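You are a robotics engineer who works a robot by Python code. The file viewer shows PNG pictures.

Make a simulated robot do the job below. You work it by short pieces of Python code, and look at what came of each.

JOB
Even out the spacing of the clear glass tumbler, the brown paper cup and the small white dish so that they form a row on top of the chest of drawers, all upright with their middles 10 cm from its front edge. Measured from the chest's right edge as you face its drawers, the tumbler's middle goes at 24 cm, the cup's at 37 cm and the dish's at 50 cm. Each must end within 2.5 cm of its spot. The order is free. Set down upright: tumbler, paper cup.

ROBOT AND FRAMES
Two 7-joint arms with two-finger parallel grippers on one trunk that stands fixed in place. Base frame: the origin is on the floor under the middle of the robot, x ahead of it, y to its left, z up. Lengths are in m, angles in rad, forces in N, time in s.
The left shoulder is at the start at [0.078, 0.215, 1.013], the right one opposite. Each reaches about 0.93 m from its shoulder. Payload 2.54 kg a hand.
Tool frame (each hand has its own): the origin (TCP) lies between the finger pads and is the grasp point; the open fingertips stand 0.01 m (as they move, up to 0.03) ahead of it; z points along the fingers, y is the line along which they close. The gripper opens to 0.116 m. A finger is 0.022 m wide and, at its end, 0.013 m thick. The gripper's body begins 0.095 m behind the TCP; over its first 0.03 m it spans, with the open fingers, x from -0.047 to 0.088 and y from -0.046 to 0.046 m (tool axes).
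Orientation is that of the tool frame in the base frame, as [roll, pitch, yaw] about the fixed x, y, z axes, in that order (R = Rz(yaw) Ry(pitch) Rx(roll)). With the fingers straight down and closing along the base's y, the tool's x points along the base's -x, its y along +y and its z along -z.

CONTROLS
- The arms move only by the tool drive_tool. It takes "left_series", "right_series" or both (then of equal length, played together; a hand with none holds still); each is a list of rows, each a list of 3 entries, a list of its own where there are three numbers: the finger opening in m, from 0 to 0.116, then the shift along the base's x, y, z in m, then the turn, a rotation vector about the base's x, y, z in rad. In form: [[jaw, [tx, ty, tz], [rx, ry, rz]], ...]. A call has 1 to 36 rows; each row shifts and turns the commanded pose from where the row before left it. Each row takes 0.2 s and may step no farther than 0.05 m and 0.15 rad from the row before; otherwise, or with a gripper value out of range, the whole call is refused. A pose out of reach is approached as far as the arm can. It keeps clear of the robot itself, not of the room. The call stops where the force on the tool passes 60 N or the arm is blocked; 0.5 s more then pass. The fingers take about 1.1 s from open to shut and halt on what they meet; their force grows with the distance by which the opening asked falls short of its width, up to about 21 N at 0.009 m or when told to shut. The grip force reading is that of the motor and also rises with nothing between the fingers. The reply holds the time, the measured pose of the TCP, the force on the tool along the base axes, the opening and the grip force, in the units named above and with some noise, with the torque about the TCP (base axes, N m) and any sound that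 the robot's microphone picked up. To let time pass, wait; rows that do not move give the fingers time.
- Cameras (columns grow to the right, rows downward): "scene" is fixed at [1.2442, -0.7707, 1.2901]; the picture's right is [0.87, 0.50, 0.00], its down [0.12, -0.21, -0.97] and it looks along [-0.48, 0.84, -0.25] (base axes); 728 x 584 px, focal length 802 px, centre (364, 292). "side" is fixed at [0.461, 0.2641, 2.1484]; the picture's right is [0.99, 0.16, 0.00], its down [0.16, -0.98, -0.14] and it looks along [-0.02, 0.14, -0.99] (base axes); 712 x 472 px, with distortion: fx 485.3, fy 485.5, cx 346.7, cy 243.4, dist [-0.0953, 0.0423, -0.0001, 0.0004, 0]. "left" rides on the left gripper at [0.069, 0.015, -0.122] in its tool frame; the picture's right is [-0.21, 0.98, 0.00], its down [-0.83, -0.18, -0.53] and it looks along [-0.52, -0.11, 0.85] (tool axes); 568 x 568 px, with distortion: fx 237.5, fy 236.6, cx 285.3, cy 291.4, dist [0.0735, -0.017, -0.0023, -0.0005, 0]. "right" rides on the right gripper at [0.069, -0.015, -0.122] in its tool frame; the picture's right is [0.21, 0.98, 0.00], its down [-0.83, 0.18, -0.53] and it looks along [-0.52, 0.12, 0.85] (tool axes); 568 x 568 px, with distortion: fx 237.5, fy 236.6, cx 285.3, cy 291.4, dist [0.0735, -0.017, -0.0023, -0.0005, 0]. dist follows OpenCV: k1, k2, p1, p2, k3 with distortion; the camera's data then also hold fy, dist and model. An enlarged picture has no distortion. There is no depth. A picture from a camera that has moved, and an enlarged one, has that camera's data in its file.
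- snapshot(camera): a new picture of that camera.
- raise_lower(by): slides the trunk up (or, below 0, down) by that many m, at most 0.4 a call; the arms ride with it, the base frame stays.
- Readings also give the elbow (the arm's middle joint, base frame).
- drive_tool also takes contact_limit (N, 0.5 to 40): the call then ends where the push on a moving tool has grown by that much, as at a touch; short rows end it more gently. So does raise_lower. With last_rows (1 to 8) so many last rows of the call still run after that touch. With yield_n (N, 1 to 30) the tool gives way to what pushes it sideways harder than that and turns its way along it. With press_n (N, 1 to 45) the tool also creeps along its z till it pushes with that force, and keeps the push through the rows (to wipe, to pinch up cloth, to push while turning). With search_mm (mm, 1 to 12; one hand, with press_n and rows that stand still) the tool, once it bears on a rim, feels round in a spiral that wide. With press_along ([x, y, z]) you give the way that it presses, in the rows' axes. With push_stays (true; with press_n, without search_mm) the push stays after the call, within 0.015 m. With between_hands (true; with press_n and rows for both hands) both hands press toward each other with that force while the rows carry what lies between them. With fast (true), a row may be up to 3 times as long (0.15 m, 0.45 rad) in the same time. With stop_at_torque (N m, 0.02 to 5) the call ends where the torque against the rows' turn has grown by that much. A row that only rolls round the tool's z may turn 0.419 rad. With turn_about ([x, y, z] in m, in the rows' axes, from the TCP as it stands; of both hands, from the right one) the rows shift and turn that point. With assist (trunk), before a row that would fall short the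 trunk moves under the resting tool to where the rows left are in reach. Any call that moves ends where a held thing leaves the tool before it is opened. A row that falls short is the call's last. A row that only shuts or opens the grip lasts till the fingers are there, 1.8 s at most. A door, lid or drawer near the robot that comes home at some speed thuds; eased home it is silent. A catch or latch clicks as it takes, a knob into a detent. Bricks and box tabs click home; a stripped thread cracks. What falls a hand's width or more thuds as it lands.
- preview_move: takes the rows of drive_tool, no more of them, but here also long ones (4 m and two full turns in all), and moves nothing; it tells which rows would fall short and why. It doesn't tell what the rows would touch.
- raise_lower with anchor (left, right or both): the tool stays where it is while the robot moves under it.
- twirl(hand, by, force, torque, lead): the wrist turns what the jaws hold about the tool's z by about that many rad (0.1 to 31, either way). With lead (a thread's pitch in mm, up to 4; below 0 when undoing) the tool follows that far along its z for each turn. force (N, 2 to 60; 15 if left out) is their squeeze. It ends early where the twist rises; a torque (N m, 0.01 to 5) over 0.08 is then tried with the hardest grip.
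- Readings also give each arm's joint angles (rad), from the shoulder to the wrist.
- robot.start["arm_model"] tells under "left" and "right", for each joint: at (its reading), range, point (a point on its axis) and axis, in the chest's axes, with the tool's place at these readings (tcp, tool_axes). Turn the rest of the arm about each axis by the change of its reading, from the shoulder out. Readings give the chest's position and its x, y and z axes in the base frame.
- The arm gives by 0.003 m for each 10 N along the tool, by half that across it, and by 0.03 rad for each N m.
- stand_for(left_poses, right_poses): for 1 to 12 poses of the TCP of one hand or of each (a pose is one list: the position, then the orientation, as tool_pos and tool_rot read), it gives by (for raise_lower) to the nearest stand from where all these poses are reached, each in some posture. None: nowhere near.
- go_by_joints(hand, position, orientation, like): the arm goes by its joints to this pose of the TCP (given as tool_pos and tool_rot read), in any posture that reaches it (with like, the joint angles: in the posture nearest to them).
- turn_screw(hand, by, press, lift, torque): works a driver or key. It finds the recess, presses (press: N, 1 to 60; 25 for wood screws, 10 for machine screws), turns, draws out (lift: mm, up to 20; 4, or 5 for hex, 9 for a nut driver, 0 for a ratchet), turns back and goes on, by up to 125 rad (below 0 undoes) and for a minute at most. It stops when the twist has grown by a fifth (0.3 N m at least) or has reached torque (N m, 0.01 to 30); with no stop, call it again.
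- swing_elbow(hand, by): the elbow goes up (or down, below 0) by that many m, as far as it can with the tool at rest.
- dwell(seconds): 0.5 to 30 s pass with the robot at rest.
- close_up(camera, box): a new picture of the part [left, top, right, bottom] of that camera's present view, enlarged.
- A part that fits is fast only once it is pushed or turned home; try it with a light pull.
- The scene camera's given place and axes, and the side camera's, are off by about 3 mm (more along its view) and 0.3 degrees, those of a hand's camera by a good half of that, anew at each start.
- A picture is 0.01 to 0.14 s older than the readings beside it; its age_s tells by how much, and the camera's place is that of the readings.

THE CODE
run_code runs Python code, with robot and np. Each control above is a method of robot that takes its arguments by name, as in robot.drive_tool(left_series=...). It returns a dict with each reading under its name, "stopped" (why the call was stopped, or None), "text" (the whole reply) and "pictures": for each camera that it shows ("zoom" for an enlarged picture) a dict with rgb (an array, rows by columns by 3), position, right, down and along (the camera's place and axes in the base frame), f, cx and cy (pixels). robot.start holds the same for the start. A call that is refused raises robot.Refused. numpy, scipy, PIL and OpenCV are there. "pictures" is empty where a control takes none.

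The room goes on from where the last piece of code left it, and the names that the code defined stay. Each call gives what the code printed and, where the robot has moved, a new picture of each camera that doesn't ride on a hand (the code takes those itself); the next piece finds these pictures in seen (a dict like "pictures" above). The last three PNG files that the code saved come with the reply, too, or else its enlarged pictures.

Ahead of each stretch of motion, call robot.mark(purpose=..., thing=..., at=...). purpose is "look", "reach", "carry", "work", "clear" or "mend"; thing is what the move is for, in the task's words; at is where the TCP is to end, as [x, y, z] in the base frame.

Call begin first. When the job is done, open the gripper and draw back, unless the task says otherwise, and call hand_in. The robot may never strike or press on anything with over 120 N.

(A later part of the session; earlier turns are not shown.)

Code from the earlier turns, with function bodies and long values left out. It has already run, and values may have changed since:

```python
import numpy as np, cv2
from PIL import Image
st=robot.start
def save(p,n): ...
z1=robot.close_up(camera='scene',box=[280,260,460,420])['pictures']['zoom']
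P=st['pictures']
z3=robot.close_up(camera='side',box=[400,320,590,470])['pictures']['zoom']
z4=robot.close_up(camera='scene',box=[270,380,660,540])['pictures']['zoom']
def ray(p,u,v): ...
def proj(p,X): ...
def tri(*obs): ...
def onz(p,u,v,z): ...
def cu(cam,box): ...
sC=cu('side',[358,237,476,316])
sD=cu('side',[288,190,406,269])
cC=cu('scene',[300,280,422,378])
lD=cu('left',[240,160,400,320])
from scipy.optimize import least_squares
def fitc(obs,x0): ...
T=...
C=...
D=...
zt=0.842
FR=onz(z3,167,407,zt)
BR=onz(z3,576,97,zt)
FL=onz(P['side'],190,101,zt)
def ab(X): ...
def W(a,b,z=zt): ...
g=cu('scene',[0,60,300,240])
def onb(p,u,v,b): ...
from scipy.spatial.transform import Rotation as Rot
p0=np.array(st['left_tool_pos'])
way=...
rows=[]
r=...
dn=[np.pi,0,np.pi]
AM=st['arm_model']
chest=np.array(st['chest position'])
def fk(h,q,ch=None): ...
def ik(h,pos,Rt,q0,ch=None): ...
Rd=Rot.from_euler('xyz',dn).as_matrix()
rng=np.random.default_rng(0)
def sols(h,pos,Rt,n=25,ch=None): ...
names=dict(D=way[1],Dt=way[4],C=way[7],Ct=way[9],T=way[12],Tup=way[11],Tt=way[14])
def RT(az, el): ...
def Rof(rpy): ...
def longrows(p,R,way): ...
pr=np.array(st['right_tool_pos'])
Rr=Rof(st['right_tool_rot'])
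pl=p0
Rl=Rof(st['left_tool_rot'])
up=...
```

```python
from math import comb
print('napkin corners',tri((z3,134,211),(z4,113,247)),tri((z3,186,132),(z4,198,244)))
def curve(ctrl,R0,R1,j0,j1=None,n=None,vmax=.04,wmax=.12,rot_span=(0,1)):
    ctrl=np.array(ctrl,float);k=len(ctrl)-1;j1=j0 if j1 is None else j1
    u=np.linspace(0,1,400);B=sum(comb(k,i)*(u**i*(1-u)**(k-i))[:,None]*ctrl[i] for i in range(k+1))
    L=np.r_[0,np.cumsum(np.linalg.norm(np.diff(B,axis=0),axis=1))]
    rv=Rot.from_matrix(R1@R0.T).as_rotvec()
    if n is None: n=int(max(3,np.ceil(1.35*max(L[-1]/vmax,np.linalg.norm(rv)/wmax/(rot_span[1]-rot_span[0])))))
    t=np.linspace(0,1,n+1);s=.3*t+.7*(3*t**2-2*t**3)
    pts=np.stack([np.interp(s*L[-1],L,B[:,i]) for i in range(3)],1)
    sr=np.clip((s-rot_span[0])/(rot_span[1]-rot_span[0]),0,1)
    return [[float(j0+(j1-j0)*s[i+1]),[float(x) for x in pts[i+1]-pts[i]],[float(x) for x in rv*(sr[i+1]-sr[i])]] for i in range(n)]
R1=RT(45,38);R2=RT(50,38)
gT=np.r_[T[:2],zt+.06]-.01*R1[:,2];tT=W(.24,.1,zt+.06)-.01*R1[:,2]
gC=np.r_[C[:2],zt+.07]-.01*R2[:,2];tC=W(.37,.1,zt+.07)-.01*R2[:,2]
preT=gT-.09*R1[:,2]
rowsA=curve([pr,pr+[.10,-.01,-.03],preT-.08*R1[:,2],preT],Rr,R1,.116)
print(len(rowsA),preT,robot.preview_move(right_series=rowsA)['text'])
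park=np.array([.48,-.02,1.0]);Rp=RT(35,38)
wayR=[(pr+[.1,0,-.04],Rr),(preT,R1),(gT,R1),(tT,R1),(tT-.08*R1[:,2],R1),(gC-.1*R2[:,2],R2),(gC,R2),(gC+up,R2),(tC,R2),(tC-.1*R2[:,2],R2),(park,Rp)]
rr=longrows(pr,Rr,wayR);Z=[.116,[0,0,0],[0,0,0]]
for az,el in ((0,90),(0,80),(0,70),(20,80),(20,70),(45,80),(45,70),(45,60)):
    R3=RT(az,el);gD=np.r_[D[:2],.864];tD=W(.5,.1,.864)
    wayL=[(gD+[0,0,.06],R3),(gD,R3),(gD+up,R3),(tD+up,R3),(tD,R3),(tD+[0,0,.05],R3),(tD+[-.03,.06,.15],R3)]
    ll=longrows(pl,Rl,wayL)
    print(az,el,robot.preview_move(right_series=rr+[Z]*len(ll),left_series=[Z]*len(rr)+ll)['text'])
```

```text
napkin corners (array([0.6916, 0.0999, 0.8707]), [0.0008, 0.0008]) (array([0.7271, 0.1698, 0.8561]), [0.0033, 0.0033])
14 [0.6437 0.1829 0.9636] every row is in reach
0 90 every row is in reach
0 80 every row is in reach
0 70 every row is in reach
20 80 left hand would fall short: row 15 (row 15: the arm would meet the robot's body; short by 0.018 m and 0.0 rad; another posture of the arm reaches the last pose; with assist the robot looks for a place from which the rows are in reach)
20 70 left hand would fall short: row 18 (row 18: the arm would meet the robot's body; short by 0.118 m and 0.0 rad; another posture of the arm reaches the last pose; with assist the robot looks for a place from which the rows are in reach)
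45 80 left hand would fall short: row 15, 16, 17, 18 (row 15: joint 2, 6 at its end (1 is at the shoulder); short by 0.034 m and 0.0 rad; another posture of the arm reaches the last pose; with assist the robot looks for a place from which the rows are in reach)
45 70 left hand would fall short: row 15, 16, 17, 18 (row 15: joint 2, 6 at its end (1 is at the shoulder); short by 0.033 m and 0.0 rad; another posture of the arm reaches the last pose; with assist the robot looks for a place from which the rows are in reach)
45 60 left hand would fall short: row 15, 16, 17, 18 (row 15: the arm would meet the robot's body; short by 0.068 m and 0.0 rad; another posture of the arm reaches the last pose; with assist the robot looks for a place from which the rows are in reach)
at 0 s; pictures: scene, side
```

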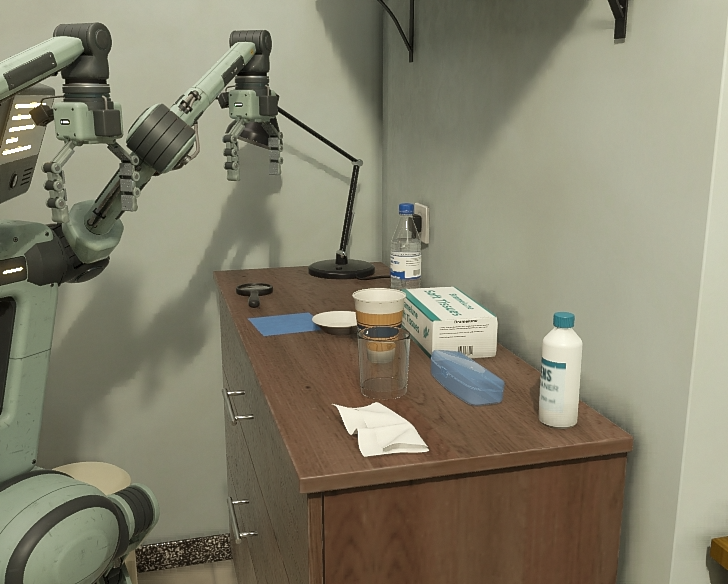

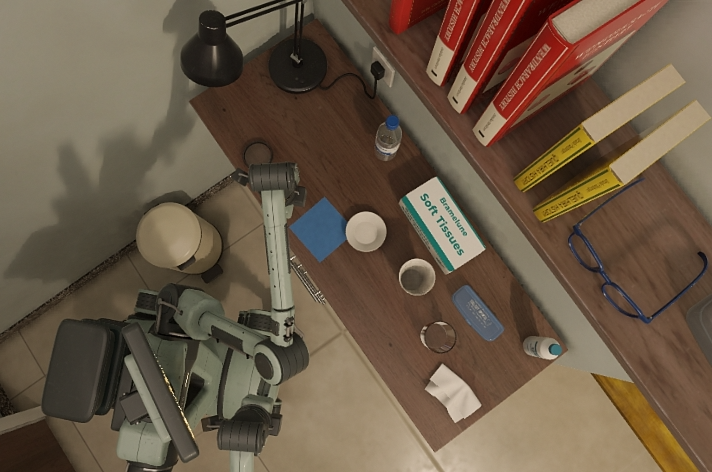

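```python
robot.mark(purpose='reach',thing='clear glass tumbler',at=[float(x) for x in gT])
r=robot.drive_tool(right_series=rowsA);print(r['text'])
hp=robot.snapshot(camera='right')['pictures']['right']
def circ(q,z=None,r=None):
    th=np.linspace(0,2*np.pi,60);z=q[2] if z is None else z;r=q[3] if r is None else r
    return np.stack([q[0]+r*np.cos(th),q[1]+r*np.sin(th),z+0*th],1)
def overlay(p,curves,n,s=2):
    im=cv2.resize(np.ascontiguousarray(p['rgb']),None,fx=s,fy=s,interpolation=cv2.INTER_CUBIC)
    for c in curves:
        for u,v in proj(p,c):
            if abs(u)<5000 and abs(v)<5000: cv2.circle(im,(int(round((u+.5)*s-.5)),int(round((v+.5)*s-.5))),1,(255,0,0),-1)
    Image.fromarray(im).save(n)
overlay(hp,[circ(T),circ(T,zt,.036),circ(C),circ(C,zt,.029),circ(D)],'h.png')
```

```text
time: 3.3
left_tool_pos: [0.302, 0.4588, 1.1449]
left_tool_rot: [-3.141, 0.003, 3.14]
left_force: [-0.6, -0.5, 0.4]
left_wrist_torque: [-0.03, 0.0, 0.04]
left_opening: 0.1161
left_finger_force: 0.0
left_joint angles: [2.196, -0.206, 1.091, 1.665, 0.824, 2.009, 1.353]
left_elbow: [0.3549, 0.1607, 1.2192]
right_tool_pos: [0.6418, 0.1842, 0.9624]
right_tool_rot: [3.141, 0.907, -2.355]
right_force: [-0.2, -0.1, 0.1]
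right_wrist_torque: [-0.03, -0.01, -0.02]
right_opening: 0.1158
right_finger_force: 0.0
right_joint angles: [1.791, 0.223, -1.58, 1.56, -1.93, 0.871, -2.382]
right_elbow: [0.4151, -0.2731, 1.0875]
right joints allow a turn about the tool's z of: [6.109, -0.698]
trunk travel left (down, up): [-0.249, 0.04]
chest position: [0.0477, -0.0004, 1.0142]
chest axes: [[1.0, 0.0, 0.0001], [0.0, 1.0, 0.0], [-0.0001, 0.0, 1.0]]
at 3 s; pictures: scene, side, h.png
```

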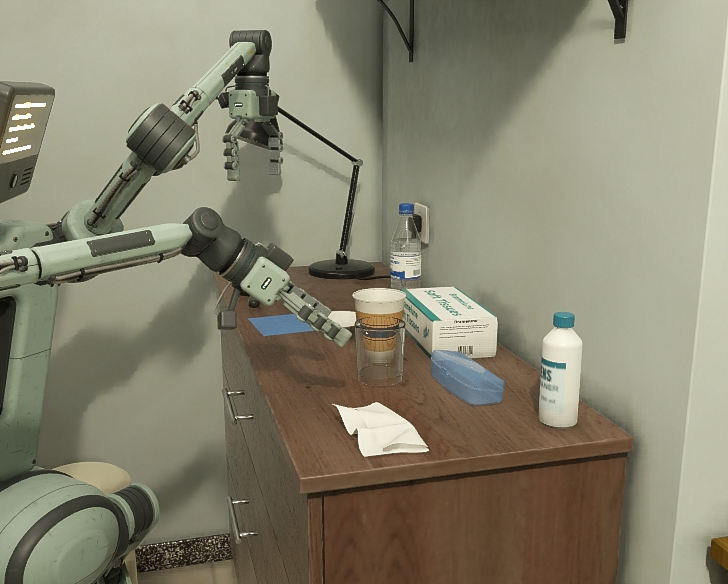

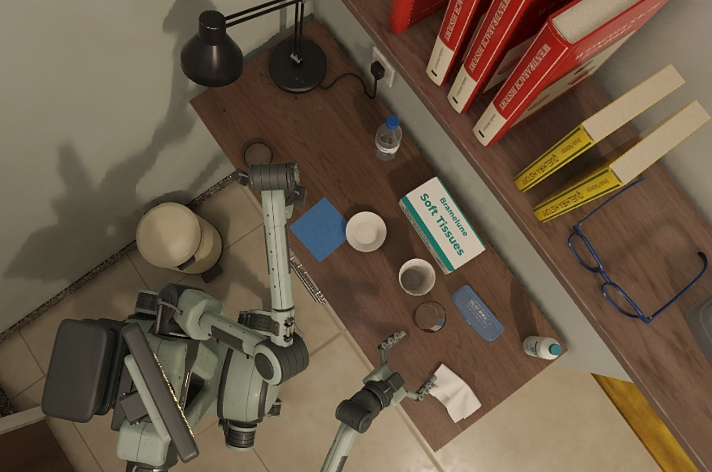

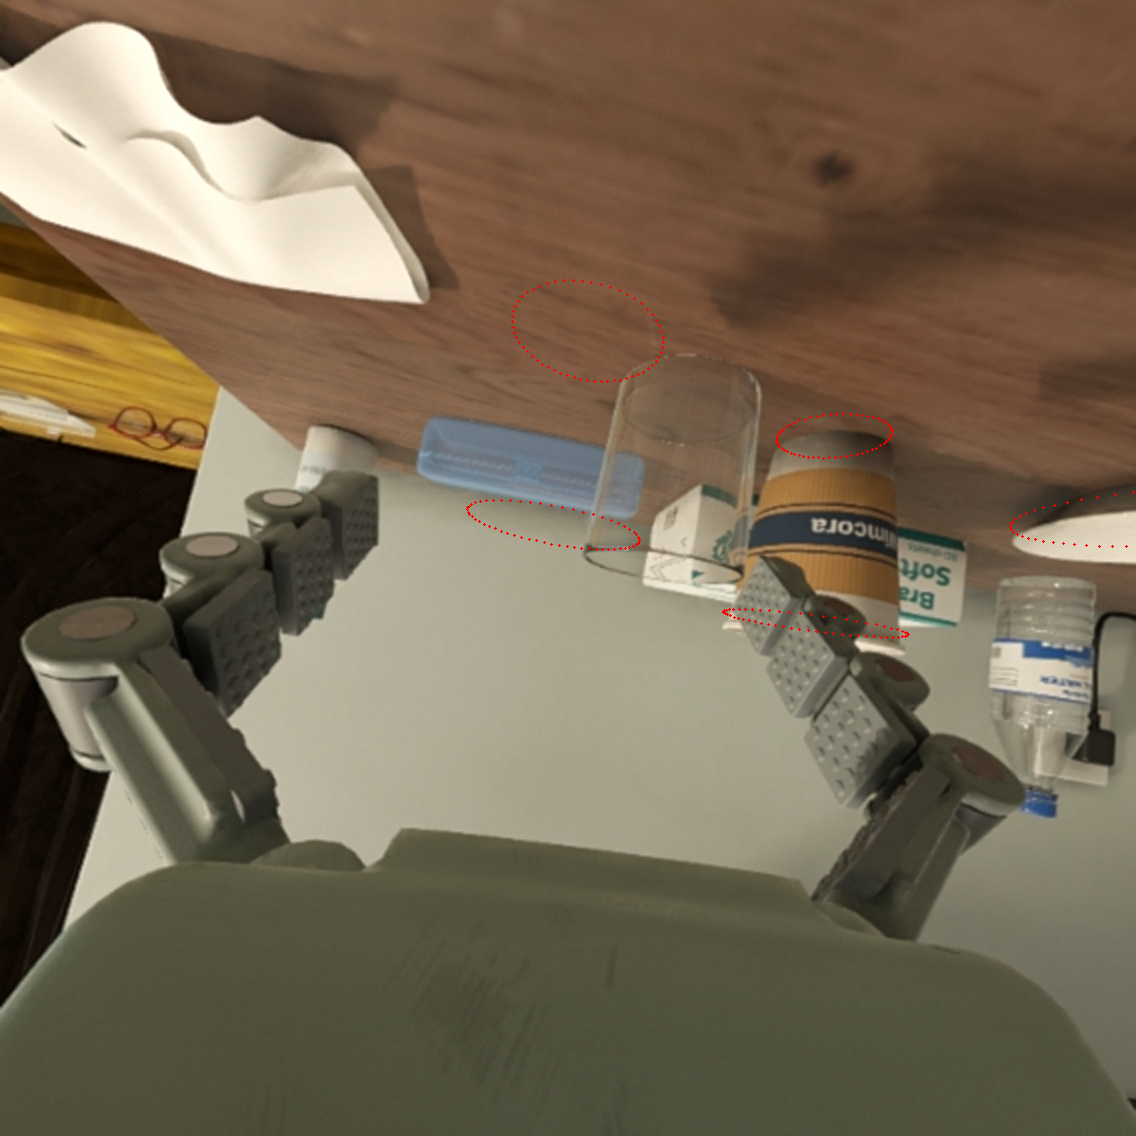

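```python
print(hp['age_s'])
hp=robot.snapshot(camera='right')['pictures']['right'];print(hp['age_s'])
overlay(hp,[circ(T),circ(T,zt,.036),circ(C),circ(C,zt,.029),circ(D)],'h.png')
sT=cu('side',[355,250,495,343]);cT=cu('scene',[305,280,450,396]);save(sT,'sT.png');save(cT,'cT.png')
```

```text
0.04
0.04
at 3 s; pictures: h.png, sT.png, cT.png
```

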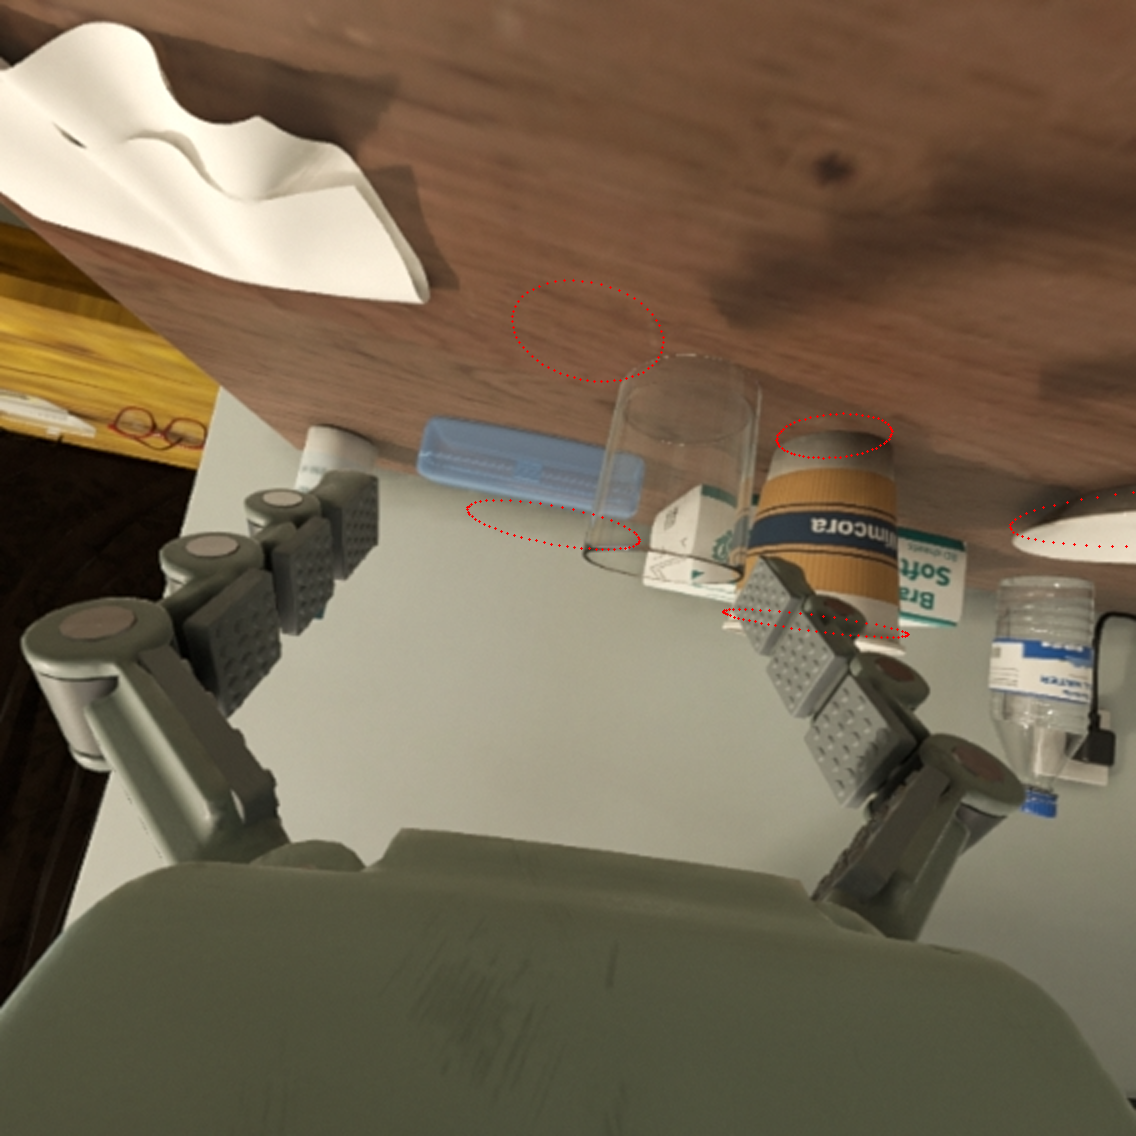

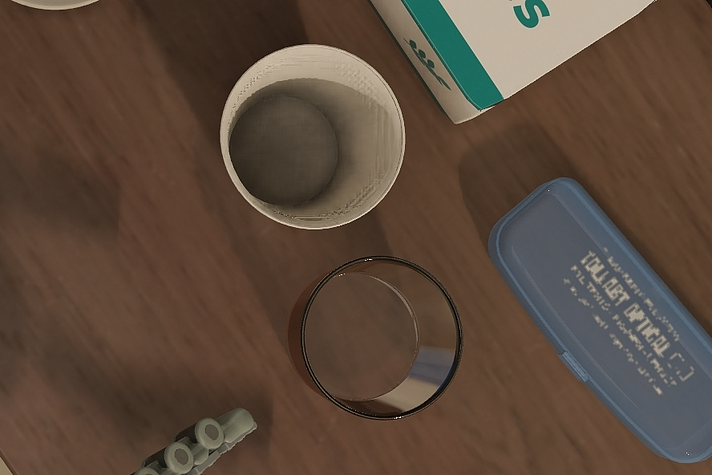

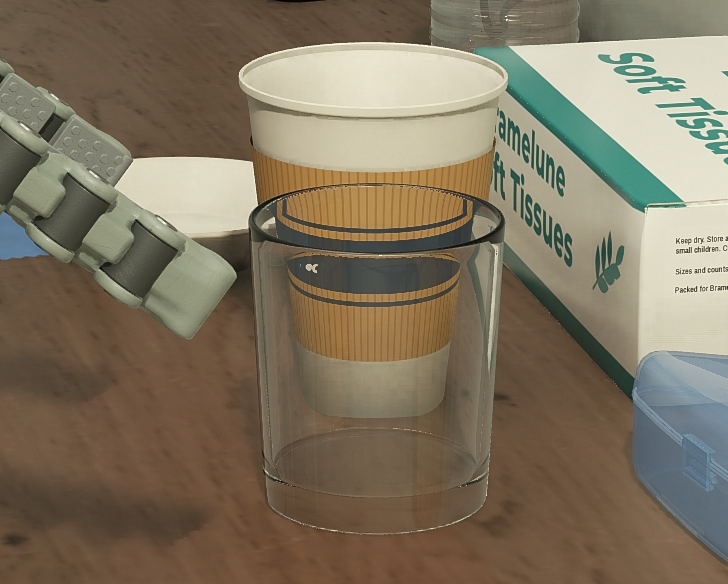

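```python
T0=T.copy()
T,e=fitc([(sT,[(301,338),(463,338),(381,256),(383,420)]),(cT,[(249,219),(505,220),(377,183),(377,254)])],T);print('T',T,e,ab(T))
C2,e=fitc([(sT,[(220,137),(406,136),(313,44),(313,229)]),(cT,[(238,77),(509,80),(374,42),(374,116)])],C);print('C',C2,e,ab(C2))
pc=np.array(r['right_tool_pos']);Rc=Rof(r['right_tool_rot'])
tips=[pc+Rc@np.array([x,y,.01]) for y in (.058,-.058) for x in (.011,-.011)]
print('pred hand x2',proj(hp,np.array(tips))*2+.5)
sF=cu('side',[350,315,470,395]);cF=cu('scene',[270,280,392,378])
def fing(pc,Rc,op=.116,tip=.01):
    out=[]
    for s in (1,-1):
        for y in (op/2,op/2+.013):
            out.append(np.array([pc+Rc@np.array([x,s*y,tip]) for x in np.linspace(-.011,.011,10)]))
        for x in (.011,-.011):
            out.append(np.array([pc+Rc@np.array([x,s*op/2,z]) for z in np.linspace(tip-.06,tip,25)]))
    return out
overlay(sF,fing(pc,Rc),'a.png');overlay(cF,fing(pc,Rc),'b.png');overlay(hp,fing(pc,Rc),'h.png')
print('knot',onz(hp,829/2,167/2,zt),onz(z3,28,75,zt))
```

```text
T [0.6679 0.2847 0.9349 0.0399] 0.0013222119408029943 [0.3009 0.1849]
C [0.6173 0.3755 0.9533 0.0456] 0.0019520303118988735 [0.401  0.2129]
pred hand x2 [[760.3349 552.0612]
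 [732.3194 607.9755]
 [379.9637 475.1979]
 [380.1599 542.5736]]
knot [0.5924 0.2061 0.842 ] [0.5889 0.1963 0.842 ]
at 3 s; pictures: a.png, b.png, h.png
```

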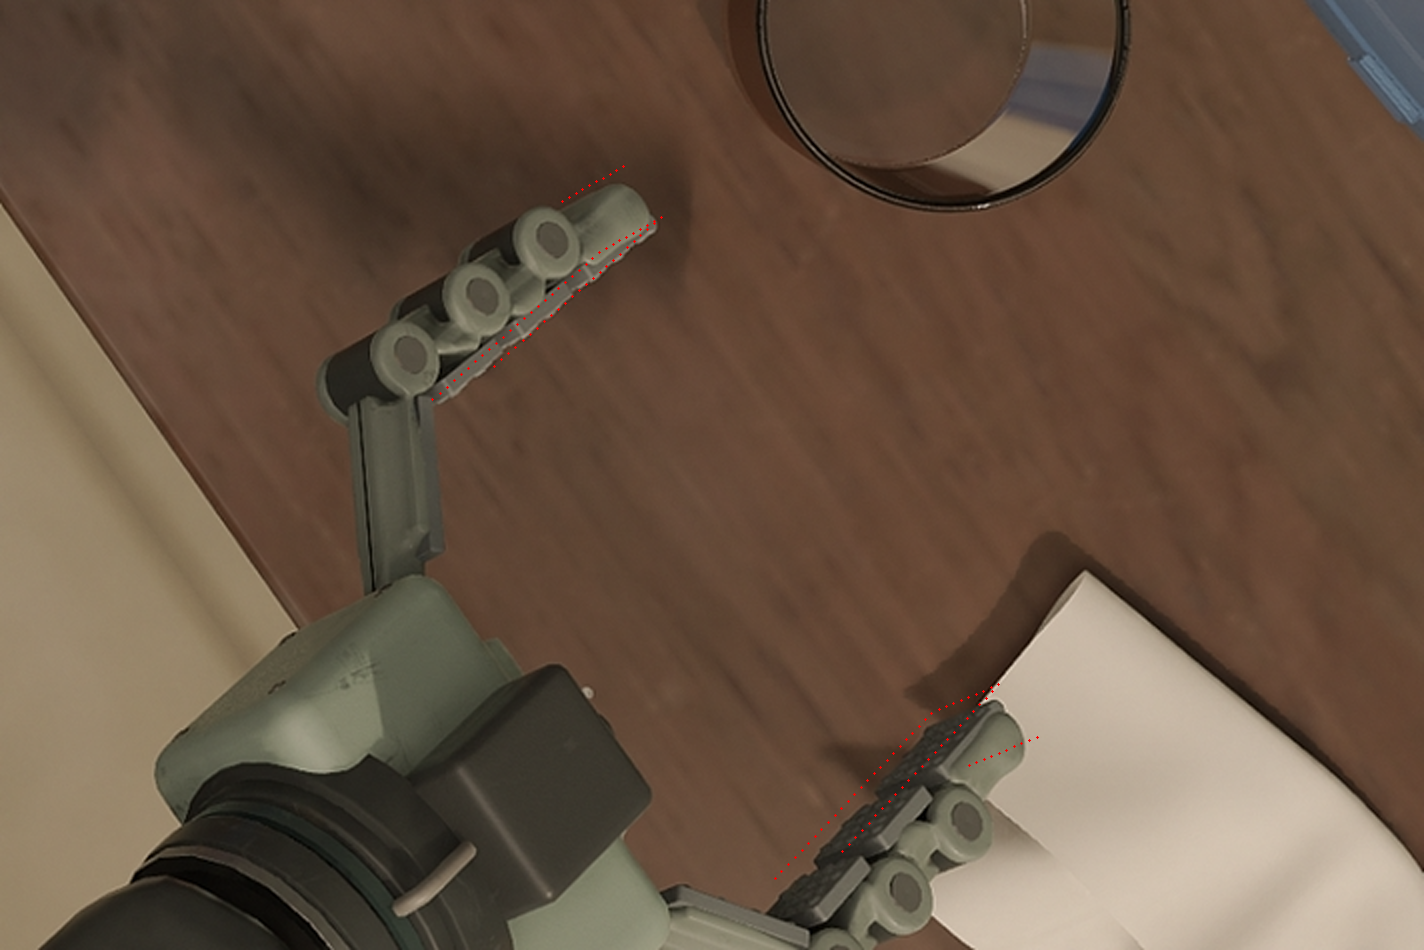

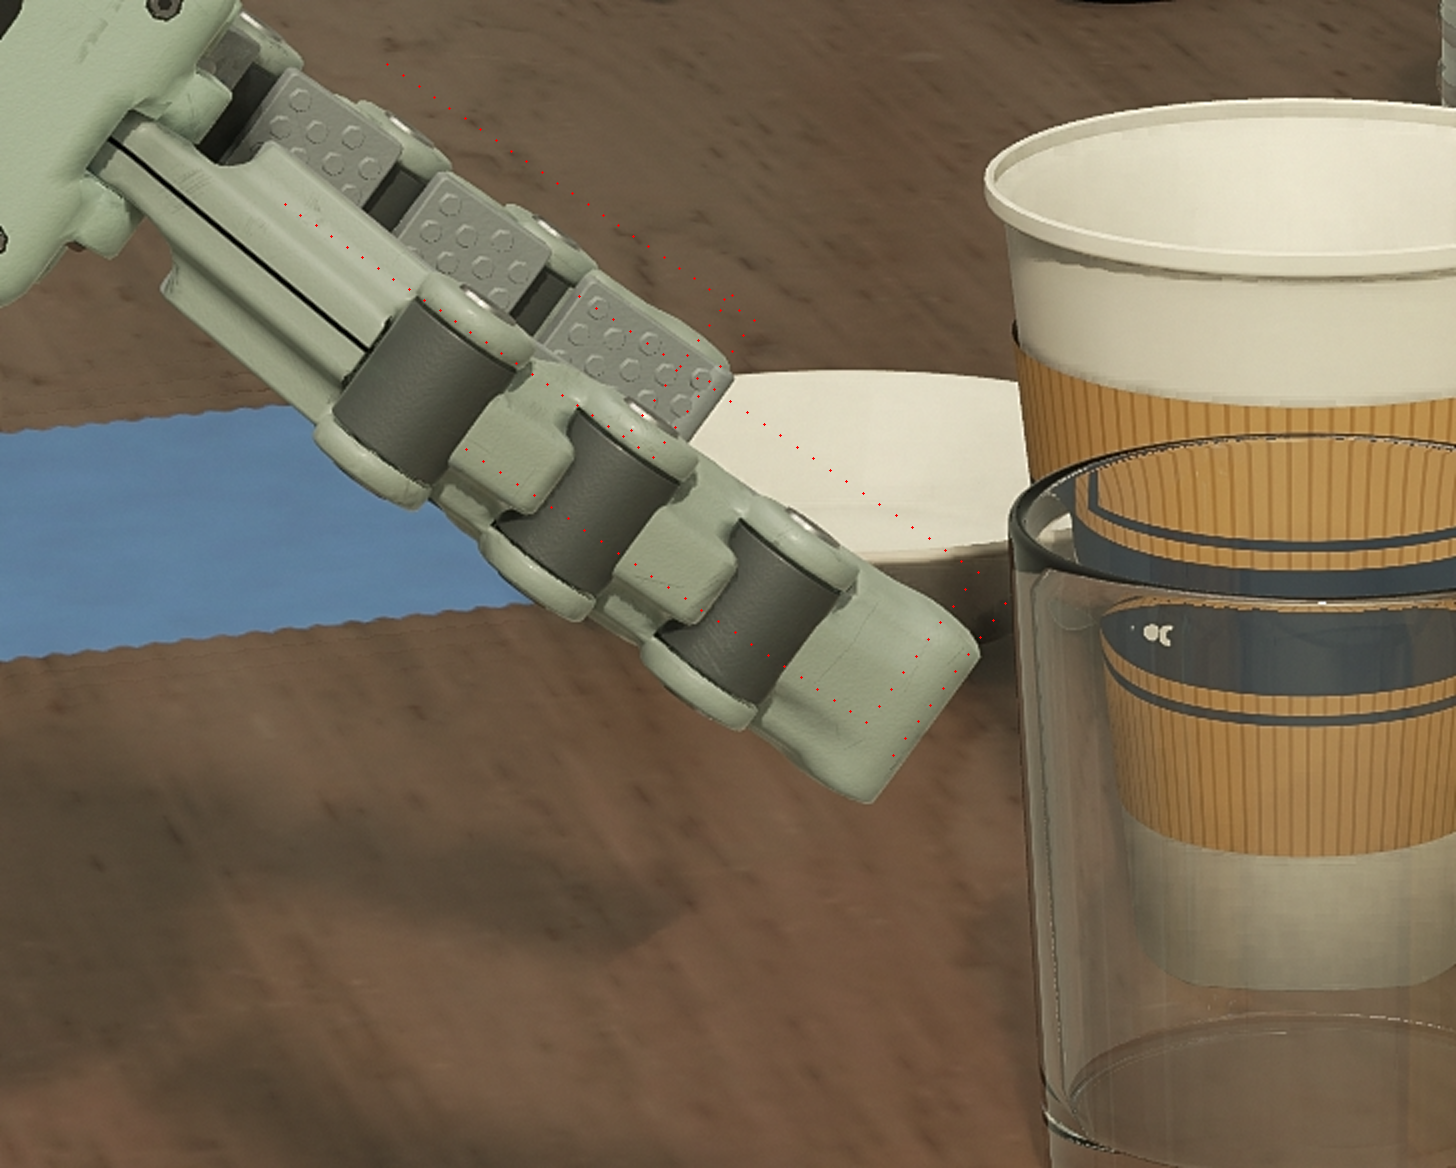

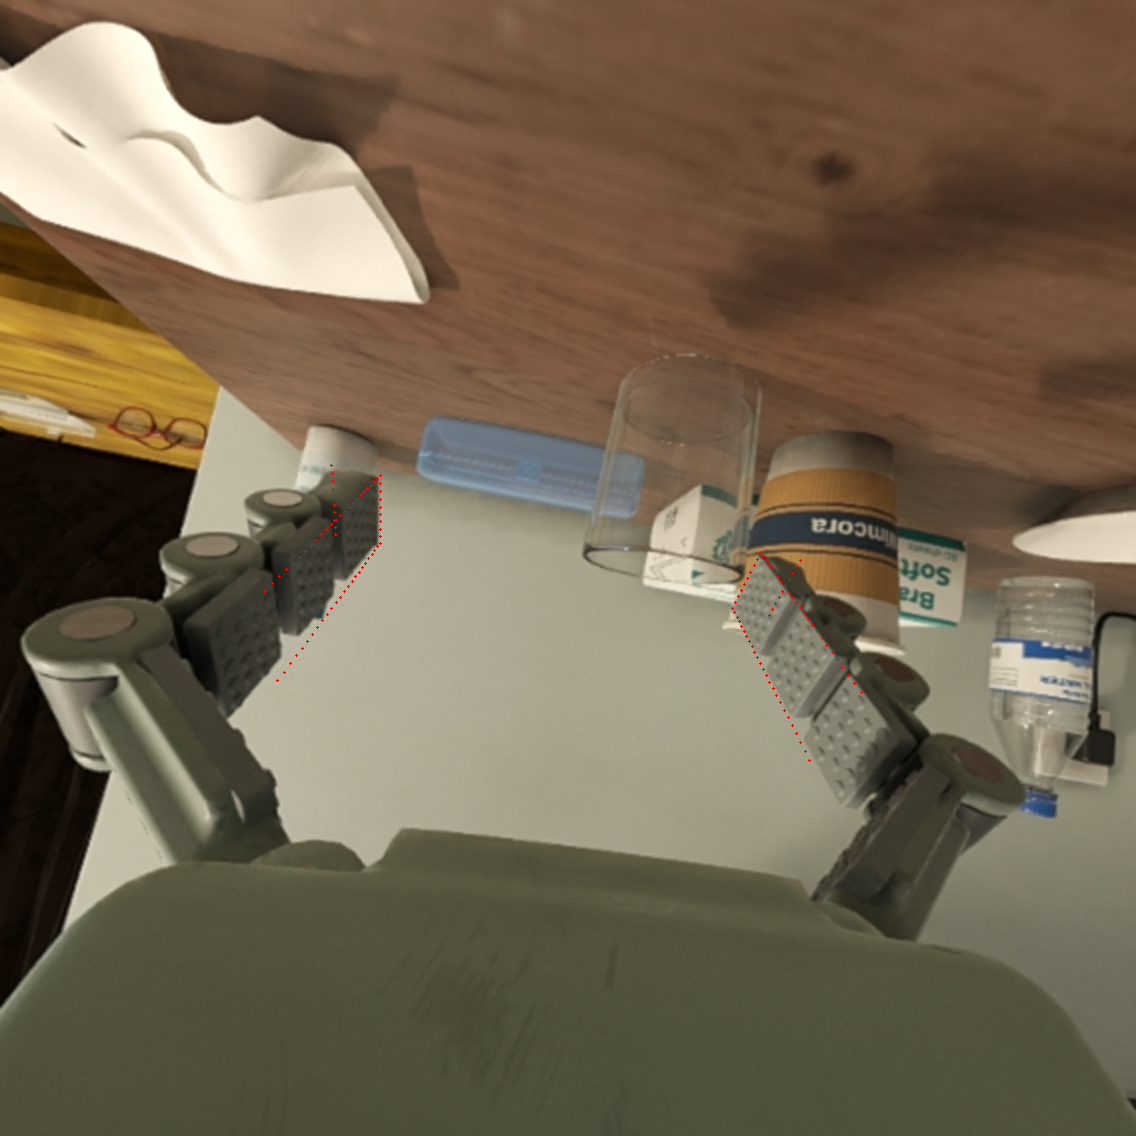

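```python
def corr(p,d):
    A=np.stack([p['right'],p['down'],p['along']],1);A2=A@Rot.from_rotvec(d[3:]).as_matrix()
    q=dict(p);q['position']=p['position']+A@d[:3];q['right'],q['down'],q['along']=A2.T;return q
cams=['scene','side','left','right']
h2=lambda u,v:((u+.5)/2-.5,(v+.5)/2-.5)
h15=lambda u,v:((u+.5)/1.5-.5,(v+.5)/1.5-.5)
known=[('scene',cF,h2(735,376),pc+Rc@[-.011,.058,.01]),('scene',cF,h2(929,728),pc+Rc@[0,-.068,.01]),
 ('side',sF,h2(659,228),pc+Rc@[-.011,.058,.01]),('side',sF,h2(996,700),pc+Rc@[-.011,-.058,.01]),
 ('right',hp,h2(378,476),tips[2]),('right',hp,h2(378,543),tips[3]),('right',hp,h2(762,556),tips[0]),('right',hp,h2(735,608),tips[1]),
 ('scene',g,(667,351),pl+Rl@[0,.058,.01]),('scene',g,(567,366),pl+Rl@[0,-.066,.01])]
# points on the top: (index, cam, pic, uv)
pobs=[(0,'side',z3,(167,407)),(0,'scene',z4,(56,388)),(0,'right',P['right'],h15(1167-852,543)),
 (1,'side',z3,(576,97)),(1,'scene',z4,(679,309)),
 (2,'side',P['side'],(190,101)),(2,'scene',P['scene'],(214,272)),
 (3,'side',z3,(28,75)),(3,'scene',z1,(136,465)),(3,'right',hp,h2(829,167)),(3,'right',P['right'],h15(1345-852,496)),
 (4,'side',sD,(221,41)),(4,'scene',z1,(143,192)),(4,'left',lD,(395,164)),
 (5,'side',sD,(7,224)),(5,'left',lD,(153,30)),(6,'side',sD,(193,436)),(6,'left',lD,(43,280)),(6,'right',P['right'],h15(1553-852,385))]
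cobs=[(0,'side',sT,[(301,338),(463,338),(381,256),(383,420)]),(0,'scene',cT,[(249,219),(505,220),(377,183),(377,254)]),(0,'right',hp,[h2(583,556)]),
 (1,'side',sC,[(245,239),(465,239),(355,129),(355,349)]),(1,'scene',cC,[(314,92),(634,94),(474,49),(474,137)]),(1,'right',hp,[h2(723,627),h2(906,650)]),
 (2,'side',sD,[(346,251),(593,250),(469,129),(470,372)]),(2,'scene',cC,[(72,232),(235,185),(235,281)]),(2,'left',lD,[(172,446),(374,432),(280,353),(268,526)])]
th=np.linspace(0,2*np.pi,361)
def cdist(p,q,pts):
    Cc=proj(p,np.stack([q[0]+q[3]*np.cos(th),q[1]+q[3]*np.sin(th),q[2]+0*th],1)).astype(np.float32)
    return np.array([cv2.pointPolygonTest(Cc,(float(u),float(v)),True) for u,v in pts])
def res(x):
    d=dict(zip(cams,x[:24].reshape(4,6)));z=x[24];pts=x[25:39].reshape(7,2);cs=x[39:].reshape(3,4);o=[]
    for c in cams:
        s=1 if c in cams[:2] else .55
        o+=list(d[c]/(s*np.array([.003,.003,.005,.005,.005,.005])))
    sg=lambda p,X:np.hypot(1.0,.0008*p['f']/np.linalg.norm(X-p['position']))
    for c,p,uv,X in known:o+=list((proj(corr(p,d[c]),X)[0]-uv)/sg(p,X))
    for i,c,p,uv in pobs:X=np.r_[pts[i],z];o+=list((proj(corr(p,d[c]),X)[0]-uv)/sg(p,X))
    for i,c,p,uvs in cobs:o+=list(cdist(corr(p,d[c]),cs[i],uvs)/sg(p,cs[i][:3]))
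    return np.array(o)
x0=np.r_[np.zeros(24),.85,FR[:2],BR[:2],FL[:2],.589,.196,.35,.564,onz(sD,7,224,zt)[:2],onz(sD,193,436,zt)[:2],T,C,D]
s=least_squares(res,x0,jac=lambda q:np.stack([(res(q+e*1e-4)-res(q-e*1e-4))/2e-4 for e in np.eye(len(q))],1),max_nfev=15)
x=s.x;dc=dict(zip(cams,x[:24].reshape(4,6)));print(dc,np.abs(s.fun).max(),np.sqrt((s.fun**2).mean()))
zt=x[24];pts=x[25:39].reshape(7,2);T,C,D=x[39:].reshape(3,4)
FR,BR,FL=[np.r_[pts[i],zt] for i in range(3)];a=FL-FR;ea=a/np.linalg.norm(a);eb=np.array([ea[1],-ea[0],0])
print(zt,FR,ea,ab(BR),ab(FL))
for n,q in dict(T=T,C=C,D=D).items(): print(n,q,q[2]-zt,ab(q))
print('case',[ab(onz(corr(sT,dc['side']),u,v,zt+.025)) for u,v in [(488,245),(500,218),(565,177),(562,360),(585,382),(650,450)]])
print('box',ab(onz(corr(sT,dc['side']),457,124,zt)))
```

```text
{'scene': array([ 0.0024, -0.0012,  0.0017,  0.005 , -0.0003, -0.0003]), 'side': array([-0.0012, -0.0004,  0.0025,  0.0005,  0.0005, -0.0055]), 'left': array([-0.0004,  0.0002, -0.0025, -0.0002, -0.0005,  0.0003]), 'right': array([ 0.0004, -0.0006, -0.0006, -0.001 , -0.001 ,  0.0006])} 1.8606410394219002 0.5314850296101504
0.8488584772672731 [ 0.7478 -0.0543  0.8489] [-0.7078  0.7064  0.    ] [-0.0006  0.4467] [1.173 0.   ]
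T [0.6673 0.2875 0.9417 0.0397] 0.09280063381168813 [0.2984 0.185 ]
C [0.6169 0.3771 0.9606 0.0452] 0.11172177114596138 [0.3974 0.2129]
D [0.4757 0.4819 0.8735 0.0545] 0.024659549108846046 [0.5713 0.1873]
case [array([0.2973, 0.2676]), array([0.3048, 0.2811]), array([0.3022, 0.3216]), array([0.2281, 0.2632]), array([0.2124, 0.2661]), array([0.1657, 0.2724])]
box [0.3554 0.2976]
at 3 s; pictures: none, as the robot has not moved
```

```python
o,d=ray(corr(P['scene'],dc['scene']),228,329);t=((pc-.02*Rc[:,1]-o)@Rc[:,1])/(d@Rc[:,1]);X=o+t*d
print('camera low point',X,'rel TCP z',X[2]-pc[2],Rc.T@(X-pc))
R1=RT(70,40);R1b=RT(52,40);R2=RT(48,38)
gT=np.r_[T[:2],zt+.062]-.01*R1[:,2];tT=W(.24,.1,zt+.062)-.01*R1b[:,2]
def sim(p,R,rows):
    out=[]
    for j,t,w in rows:
        for k in range(3):
            p=p+np.array(t)/3;R=Rot.from_rotvec(np.array(w)/3).as_matrix()@R;out.append((p,R,j))
    return out
def adv(op): s=(.045-(.116-op)/2)/.06;return .01+.06*(np.sqrt(1-s*s)-.661)
def hand_pts(op):
    tip=adv(op);P_=[]
    for s in (1,-1):
        for x_ in (-.012,0,.012):
            for z in np.linspace(0,.075,16):
                for y in (0,.007,.013 if z<.014 else .025):P_.append([x_,s*(op/2+y),tip-z])
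    for x_ in np.linspace(-.047,.088,12):
        for y in np.linspace(-.046,.046,9):P_.append([x_,y,-.095])
    return np.array(P_)
def clear(traj,q,rb):
    m=[]
    for p,R,j in traj:
        X=p+hand_pts(j)@R.T;f=np.clip((X[:,2]-zt)/(q[2]-zt),0,1)
        dr=np.linalg.norm(X[:,:2]-q[:2],axis=1)-(rb+(q[3]-rb)*f);dz=X[:,2]-q[2]
        m.append(np.where(dz>0,np.hypot(np.maximum(dr,0),dz),dr).min())
    return round(float(min(m)),4)
rowsB=curve([pc,gT-.085*R1[:,2]+[0,0,.008],gT-.06*R1[:,2],gT],Rc,R1,.116,.106,n=9,rot_span=(0,.6))
tr=sim(pc,Rc,rowsB);print(gT,gT-.085*R1[:,2],clear(tr,T,.036),clear(tr,C,.029))
print(robot.preview_move(right_series=rowsB+longrows(gT,R1,[(gT+up,R1),(tT+up,R1b),(tT,R1b)]))['text'])
```

```text
camera low point [0.5496 0.0633 0.9726] rel TCP z 0.010216214720256578 [ 0.0848 -0.02   -0.125 ]
[0.6646 0.2803 0.9173] [0.6424 0.2191 0.9719] 0.0139 0.0178
right hand would fall short: row 5, 6, 7, 8, 9, 10, 11 (row 5: joint 7 at its end (1 is at the shoulder); short by 0.016 m and 0.105 rad; another posture of the arm reaches the last pose; with assist the robot looks for a place from which the rows are in reach)
at 3 s; pictures: scene, side
```

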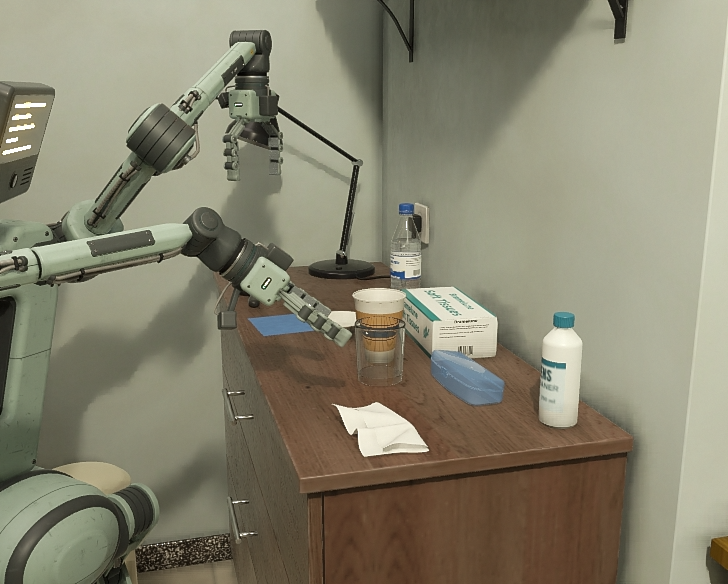

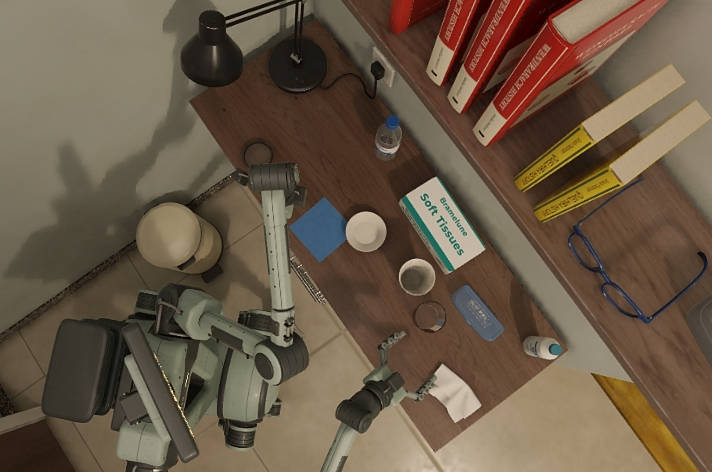

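```python
for az,el in ((60,40),(63,40),(66,40),(63,44),(66,44)):
    R1=RT(az,el);R1b=RT(48,el)
    gT=np.r_[T[:2],zt+.062]-.01*R1[:,2];tT=W(.24,.1,zt+.062)-.01*R1b[:,2]
    rowsB=curve([pc,gT-.085*R1[:,2]+[0,0,.006],gT-.06*R1[:,2],gT],Rc,R1,.116,.104,n=9,rot_span=(0,.75))
    tr=sim(pc,Rc,rowsB);print(az,el,clear(tr,T,.036),clear(tr,C,.029),robot.preview_move(right_series=rowsB+longrows(gT,R1,[(gT+up,R1),(tT+up,R1b),(tT,R1b)]))['text'],ik('right',gT,R1,r['right_joint angles'])[0])
```

```text
60 40 0.0129 0.0077 every row is in reach [ 1.6707 -0.0412 -1.5556  1.1334 -1.6301  0.7599 -2.952 ]
63 40 0.0129 0.0105 right hand would fall short: row 7, 8, 9, 10 (row 7: joint 7 at its end (1 is at the shoulder); short by 0.008 m and 0.017 rad; another posture of the arm reaches the last pose; with assist the robot looks for a place from which the rows are in reach) [ 1.6862 -0.0306 -1.5845  1.1426 -1.5709  0.7303 -3.002 ]
66 40 0.0129 0.0134 right hand would fall short: row 6, 7, 8, 9, 10 (row 6: joint 7 at its end (1 is at the shoulder); short by 0.01 m and 0.035 rad; another posture of the arm reaches the last pose; with assist the robot looks for a place from which the rows are in reach) [ 1.6908 -0.015  -1.5973  1.1767 -1.5712  0.7095 -3.002 ]
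63 44 0.0128 0.0103 right hand would fall short: row 6, 7, 8, 9, 10 (row 6: joint 7 at its end (1 is at the shoulder); short by 0.003 m and 0.017 rad; another posture of the arm reaches the last pose; with assist the robot looks for a place from which the rows are in reach) [ 1.6946 -0.0627 -1.5618  1.1041 -1.5709  0.8199 -3.002 ]
66 44 0.0128 0.0132 right hand would fall short: row 6, 7, 8, 9, 10 (row 6: joint 7 at its end (1 is at the shoulder); short by 0.013 m and 0.052 rad; another posture of the arm reaches the last pose; with assist the robot looks for a place from which the rows are in reach) [ 1.6987 -0.0453 -1.5741  1.1412 -1.5709  0.7991 -3.002 ]
at 3 s; pictures: scene, side
```

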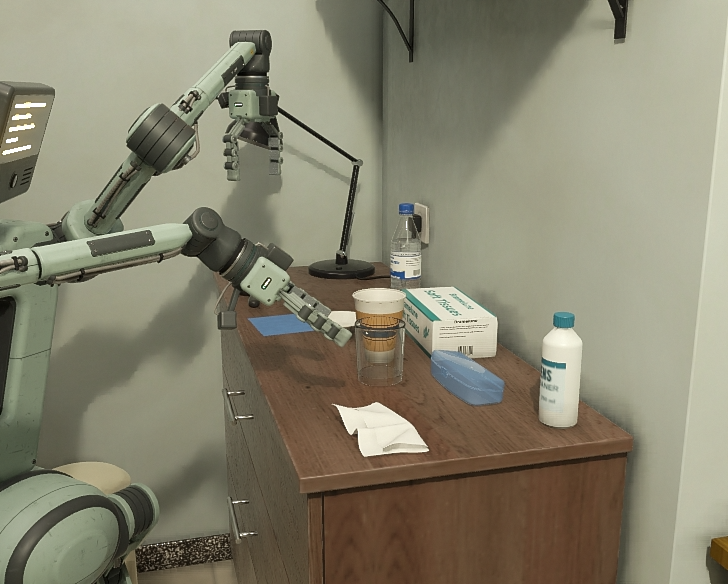

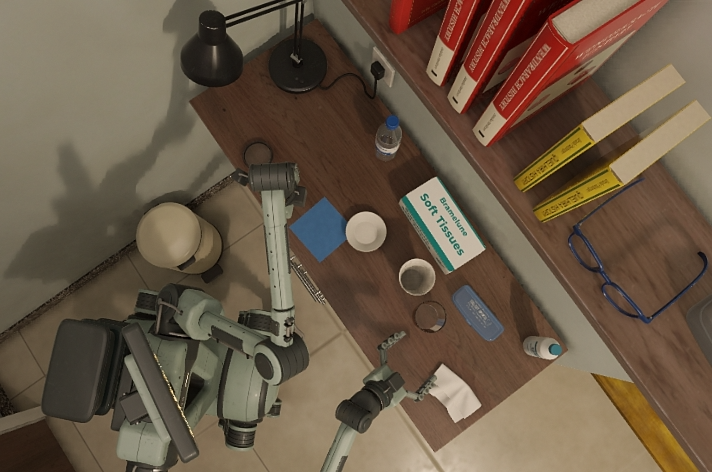

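```python
R1=RT(60,40);R1b=RT(45,40)
gT=np.r_[T[:2],zt+.062]-.012*R1[:,2]
rowsB=curve([pc,gT-.085*R1[:,2]+[0,0,.006],gT-.06*R1[:,2],gT],Rc,R1,.112,.096,n=10,rot_span=(0,.75))
for i,w in enumerate(rowsB): w[0]=max(.096,.112-.004*i)
tr=sim(pc,Rc,rowsB);pv=robot.preview_move(right_series=rowsB)['text'];print(clear(tr,T,.036),clear(tr,C,.029),pv)
def brief(r,h):
    print({k:r[k] for k in r if k.startswith(h) or k in('stopped','time') or 'sound' in k})
if pv.startswith('every') and min(clear(tr,T,.036),clear(tr,C,.029))>.007:
    robot.mark(purpose='reach',thing='clear glass tumbler',at=[float(x) for x in gT])
    r=robot.drive_tool(right_series=rowsB);brief(r,'right');print(gT)
    hp=corr(robot.snapshot(camera='right')['pictures']['right'],dc['right'])
    overlay(hp,[circ(T),circ(T,zt,.036),circ(C),circ(C,zt,.029)],'h.png')
    save(cu('side',[355,260,495,353]),'a.png')
```

```text
0.0088 0.0093 every row is in reach
{'stopped': None, 'time': 5.8, 'right_tool_pos': [0.6638, 0.2802, 0.917], 'right_tool_rot': [3.138, 0.871, -2.098], 'right_force': [0.0, 0.6, -0.4], 'right_wrist_torque': [0.01, 0.01, -0.02], 'right_opening': 0.0965, 'right_finger_force': 0.1, 'right_joint angles': [1.656, -0.038, -1.529, 1.134, -1.649, 0.782, -2.957], 'right_elbow': [0.4257, -0.182, 1.0439], "right joints allow a turn about the tool's z of": [6.283, 0.0]}
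[0.6627 0.2795 0.9186]
at 6 s; pictures: scene, side, h.png, a.png
```

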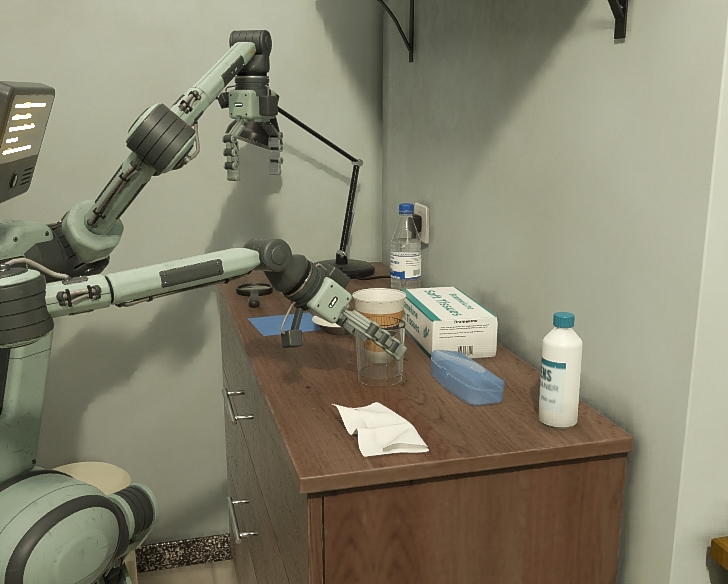

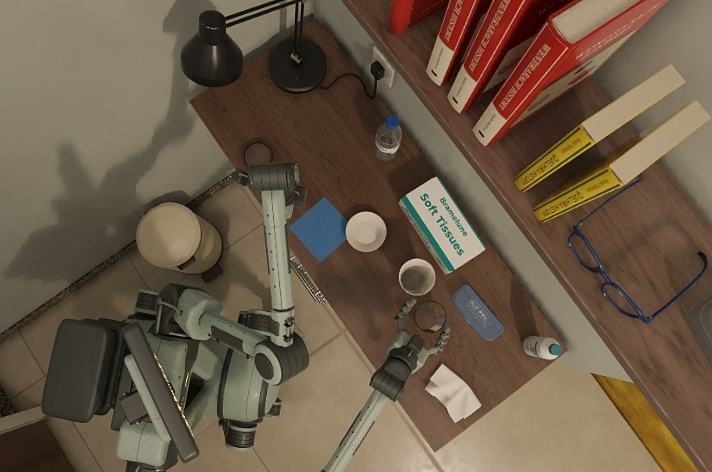

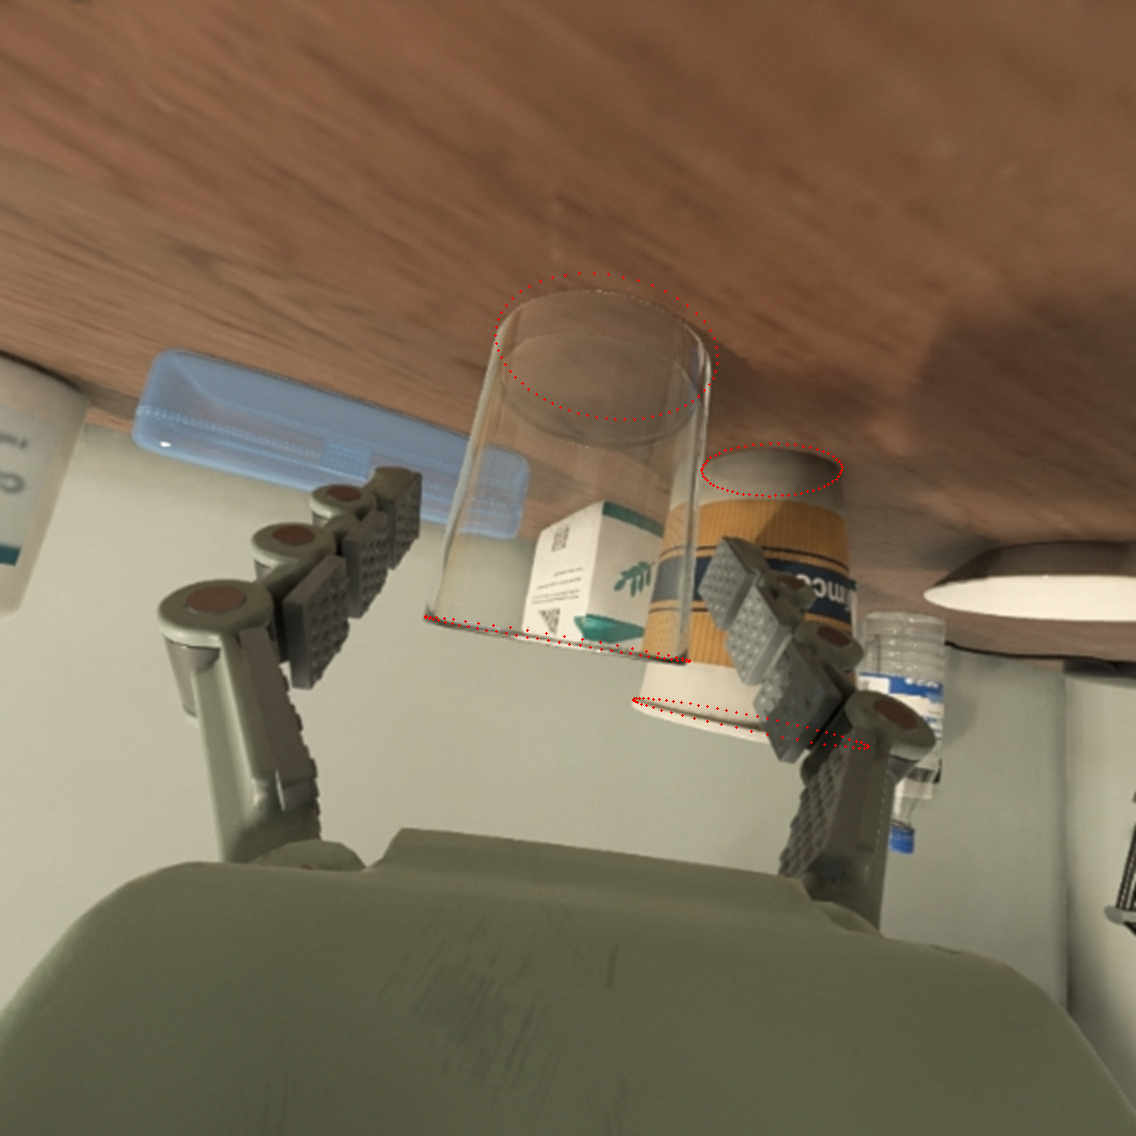

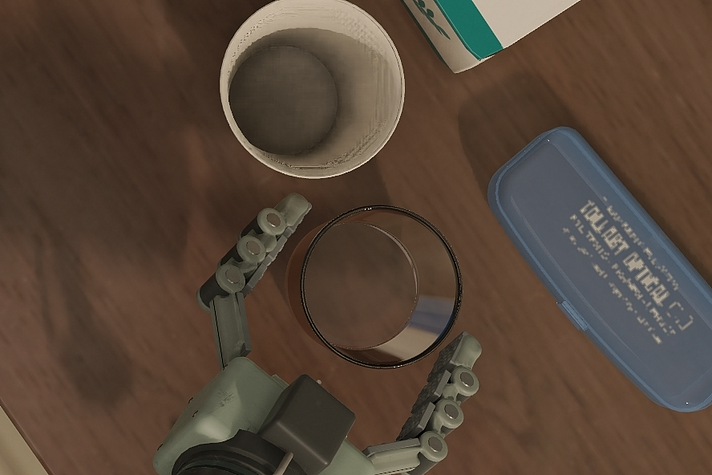

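```python
z3v=[0.,0.,0.]
r=robot.drive_tool(right_series=[[.068,z3v,z3v]]);brief(r,'right')
hp=corr(robot.snapshot(camera='right')['pictures']['right'],dc['right'])
overlay(hp,[circ(T),circ(T,zt,.035)],'h.png',1.5)
```

```text
{'stopped': None, 'time': 6.5, 'right_tool_pos': [0.6637, 0.2803, 0.9172], 'right_tool_rot': [3.138, 0.871, -2.098], 'right_force': [0.0, 1.1, 0.5], 'right_mean force': [-0.03, 0.09, -0.08], 'right_wrist_torque': [0.0, -0.04, -0.01], 'right_opening': 0.0771, 'right_finger_force': 16.4, 'right_joint angles': [1.658, -0.038, -1.529, 1.134, -1.649, 0.78, -2.953], 'right_elbow': [0.4257, -0.182, 1.0439], "right joints allow a turn about the tool's z of": [6.283, 0.0]}
at 7 s; pictures: scene, side, h.png
```

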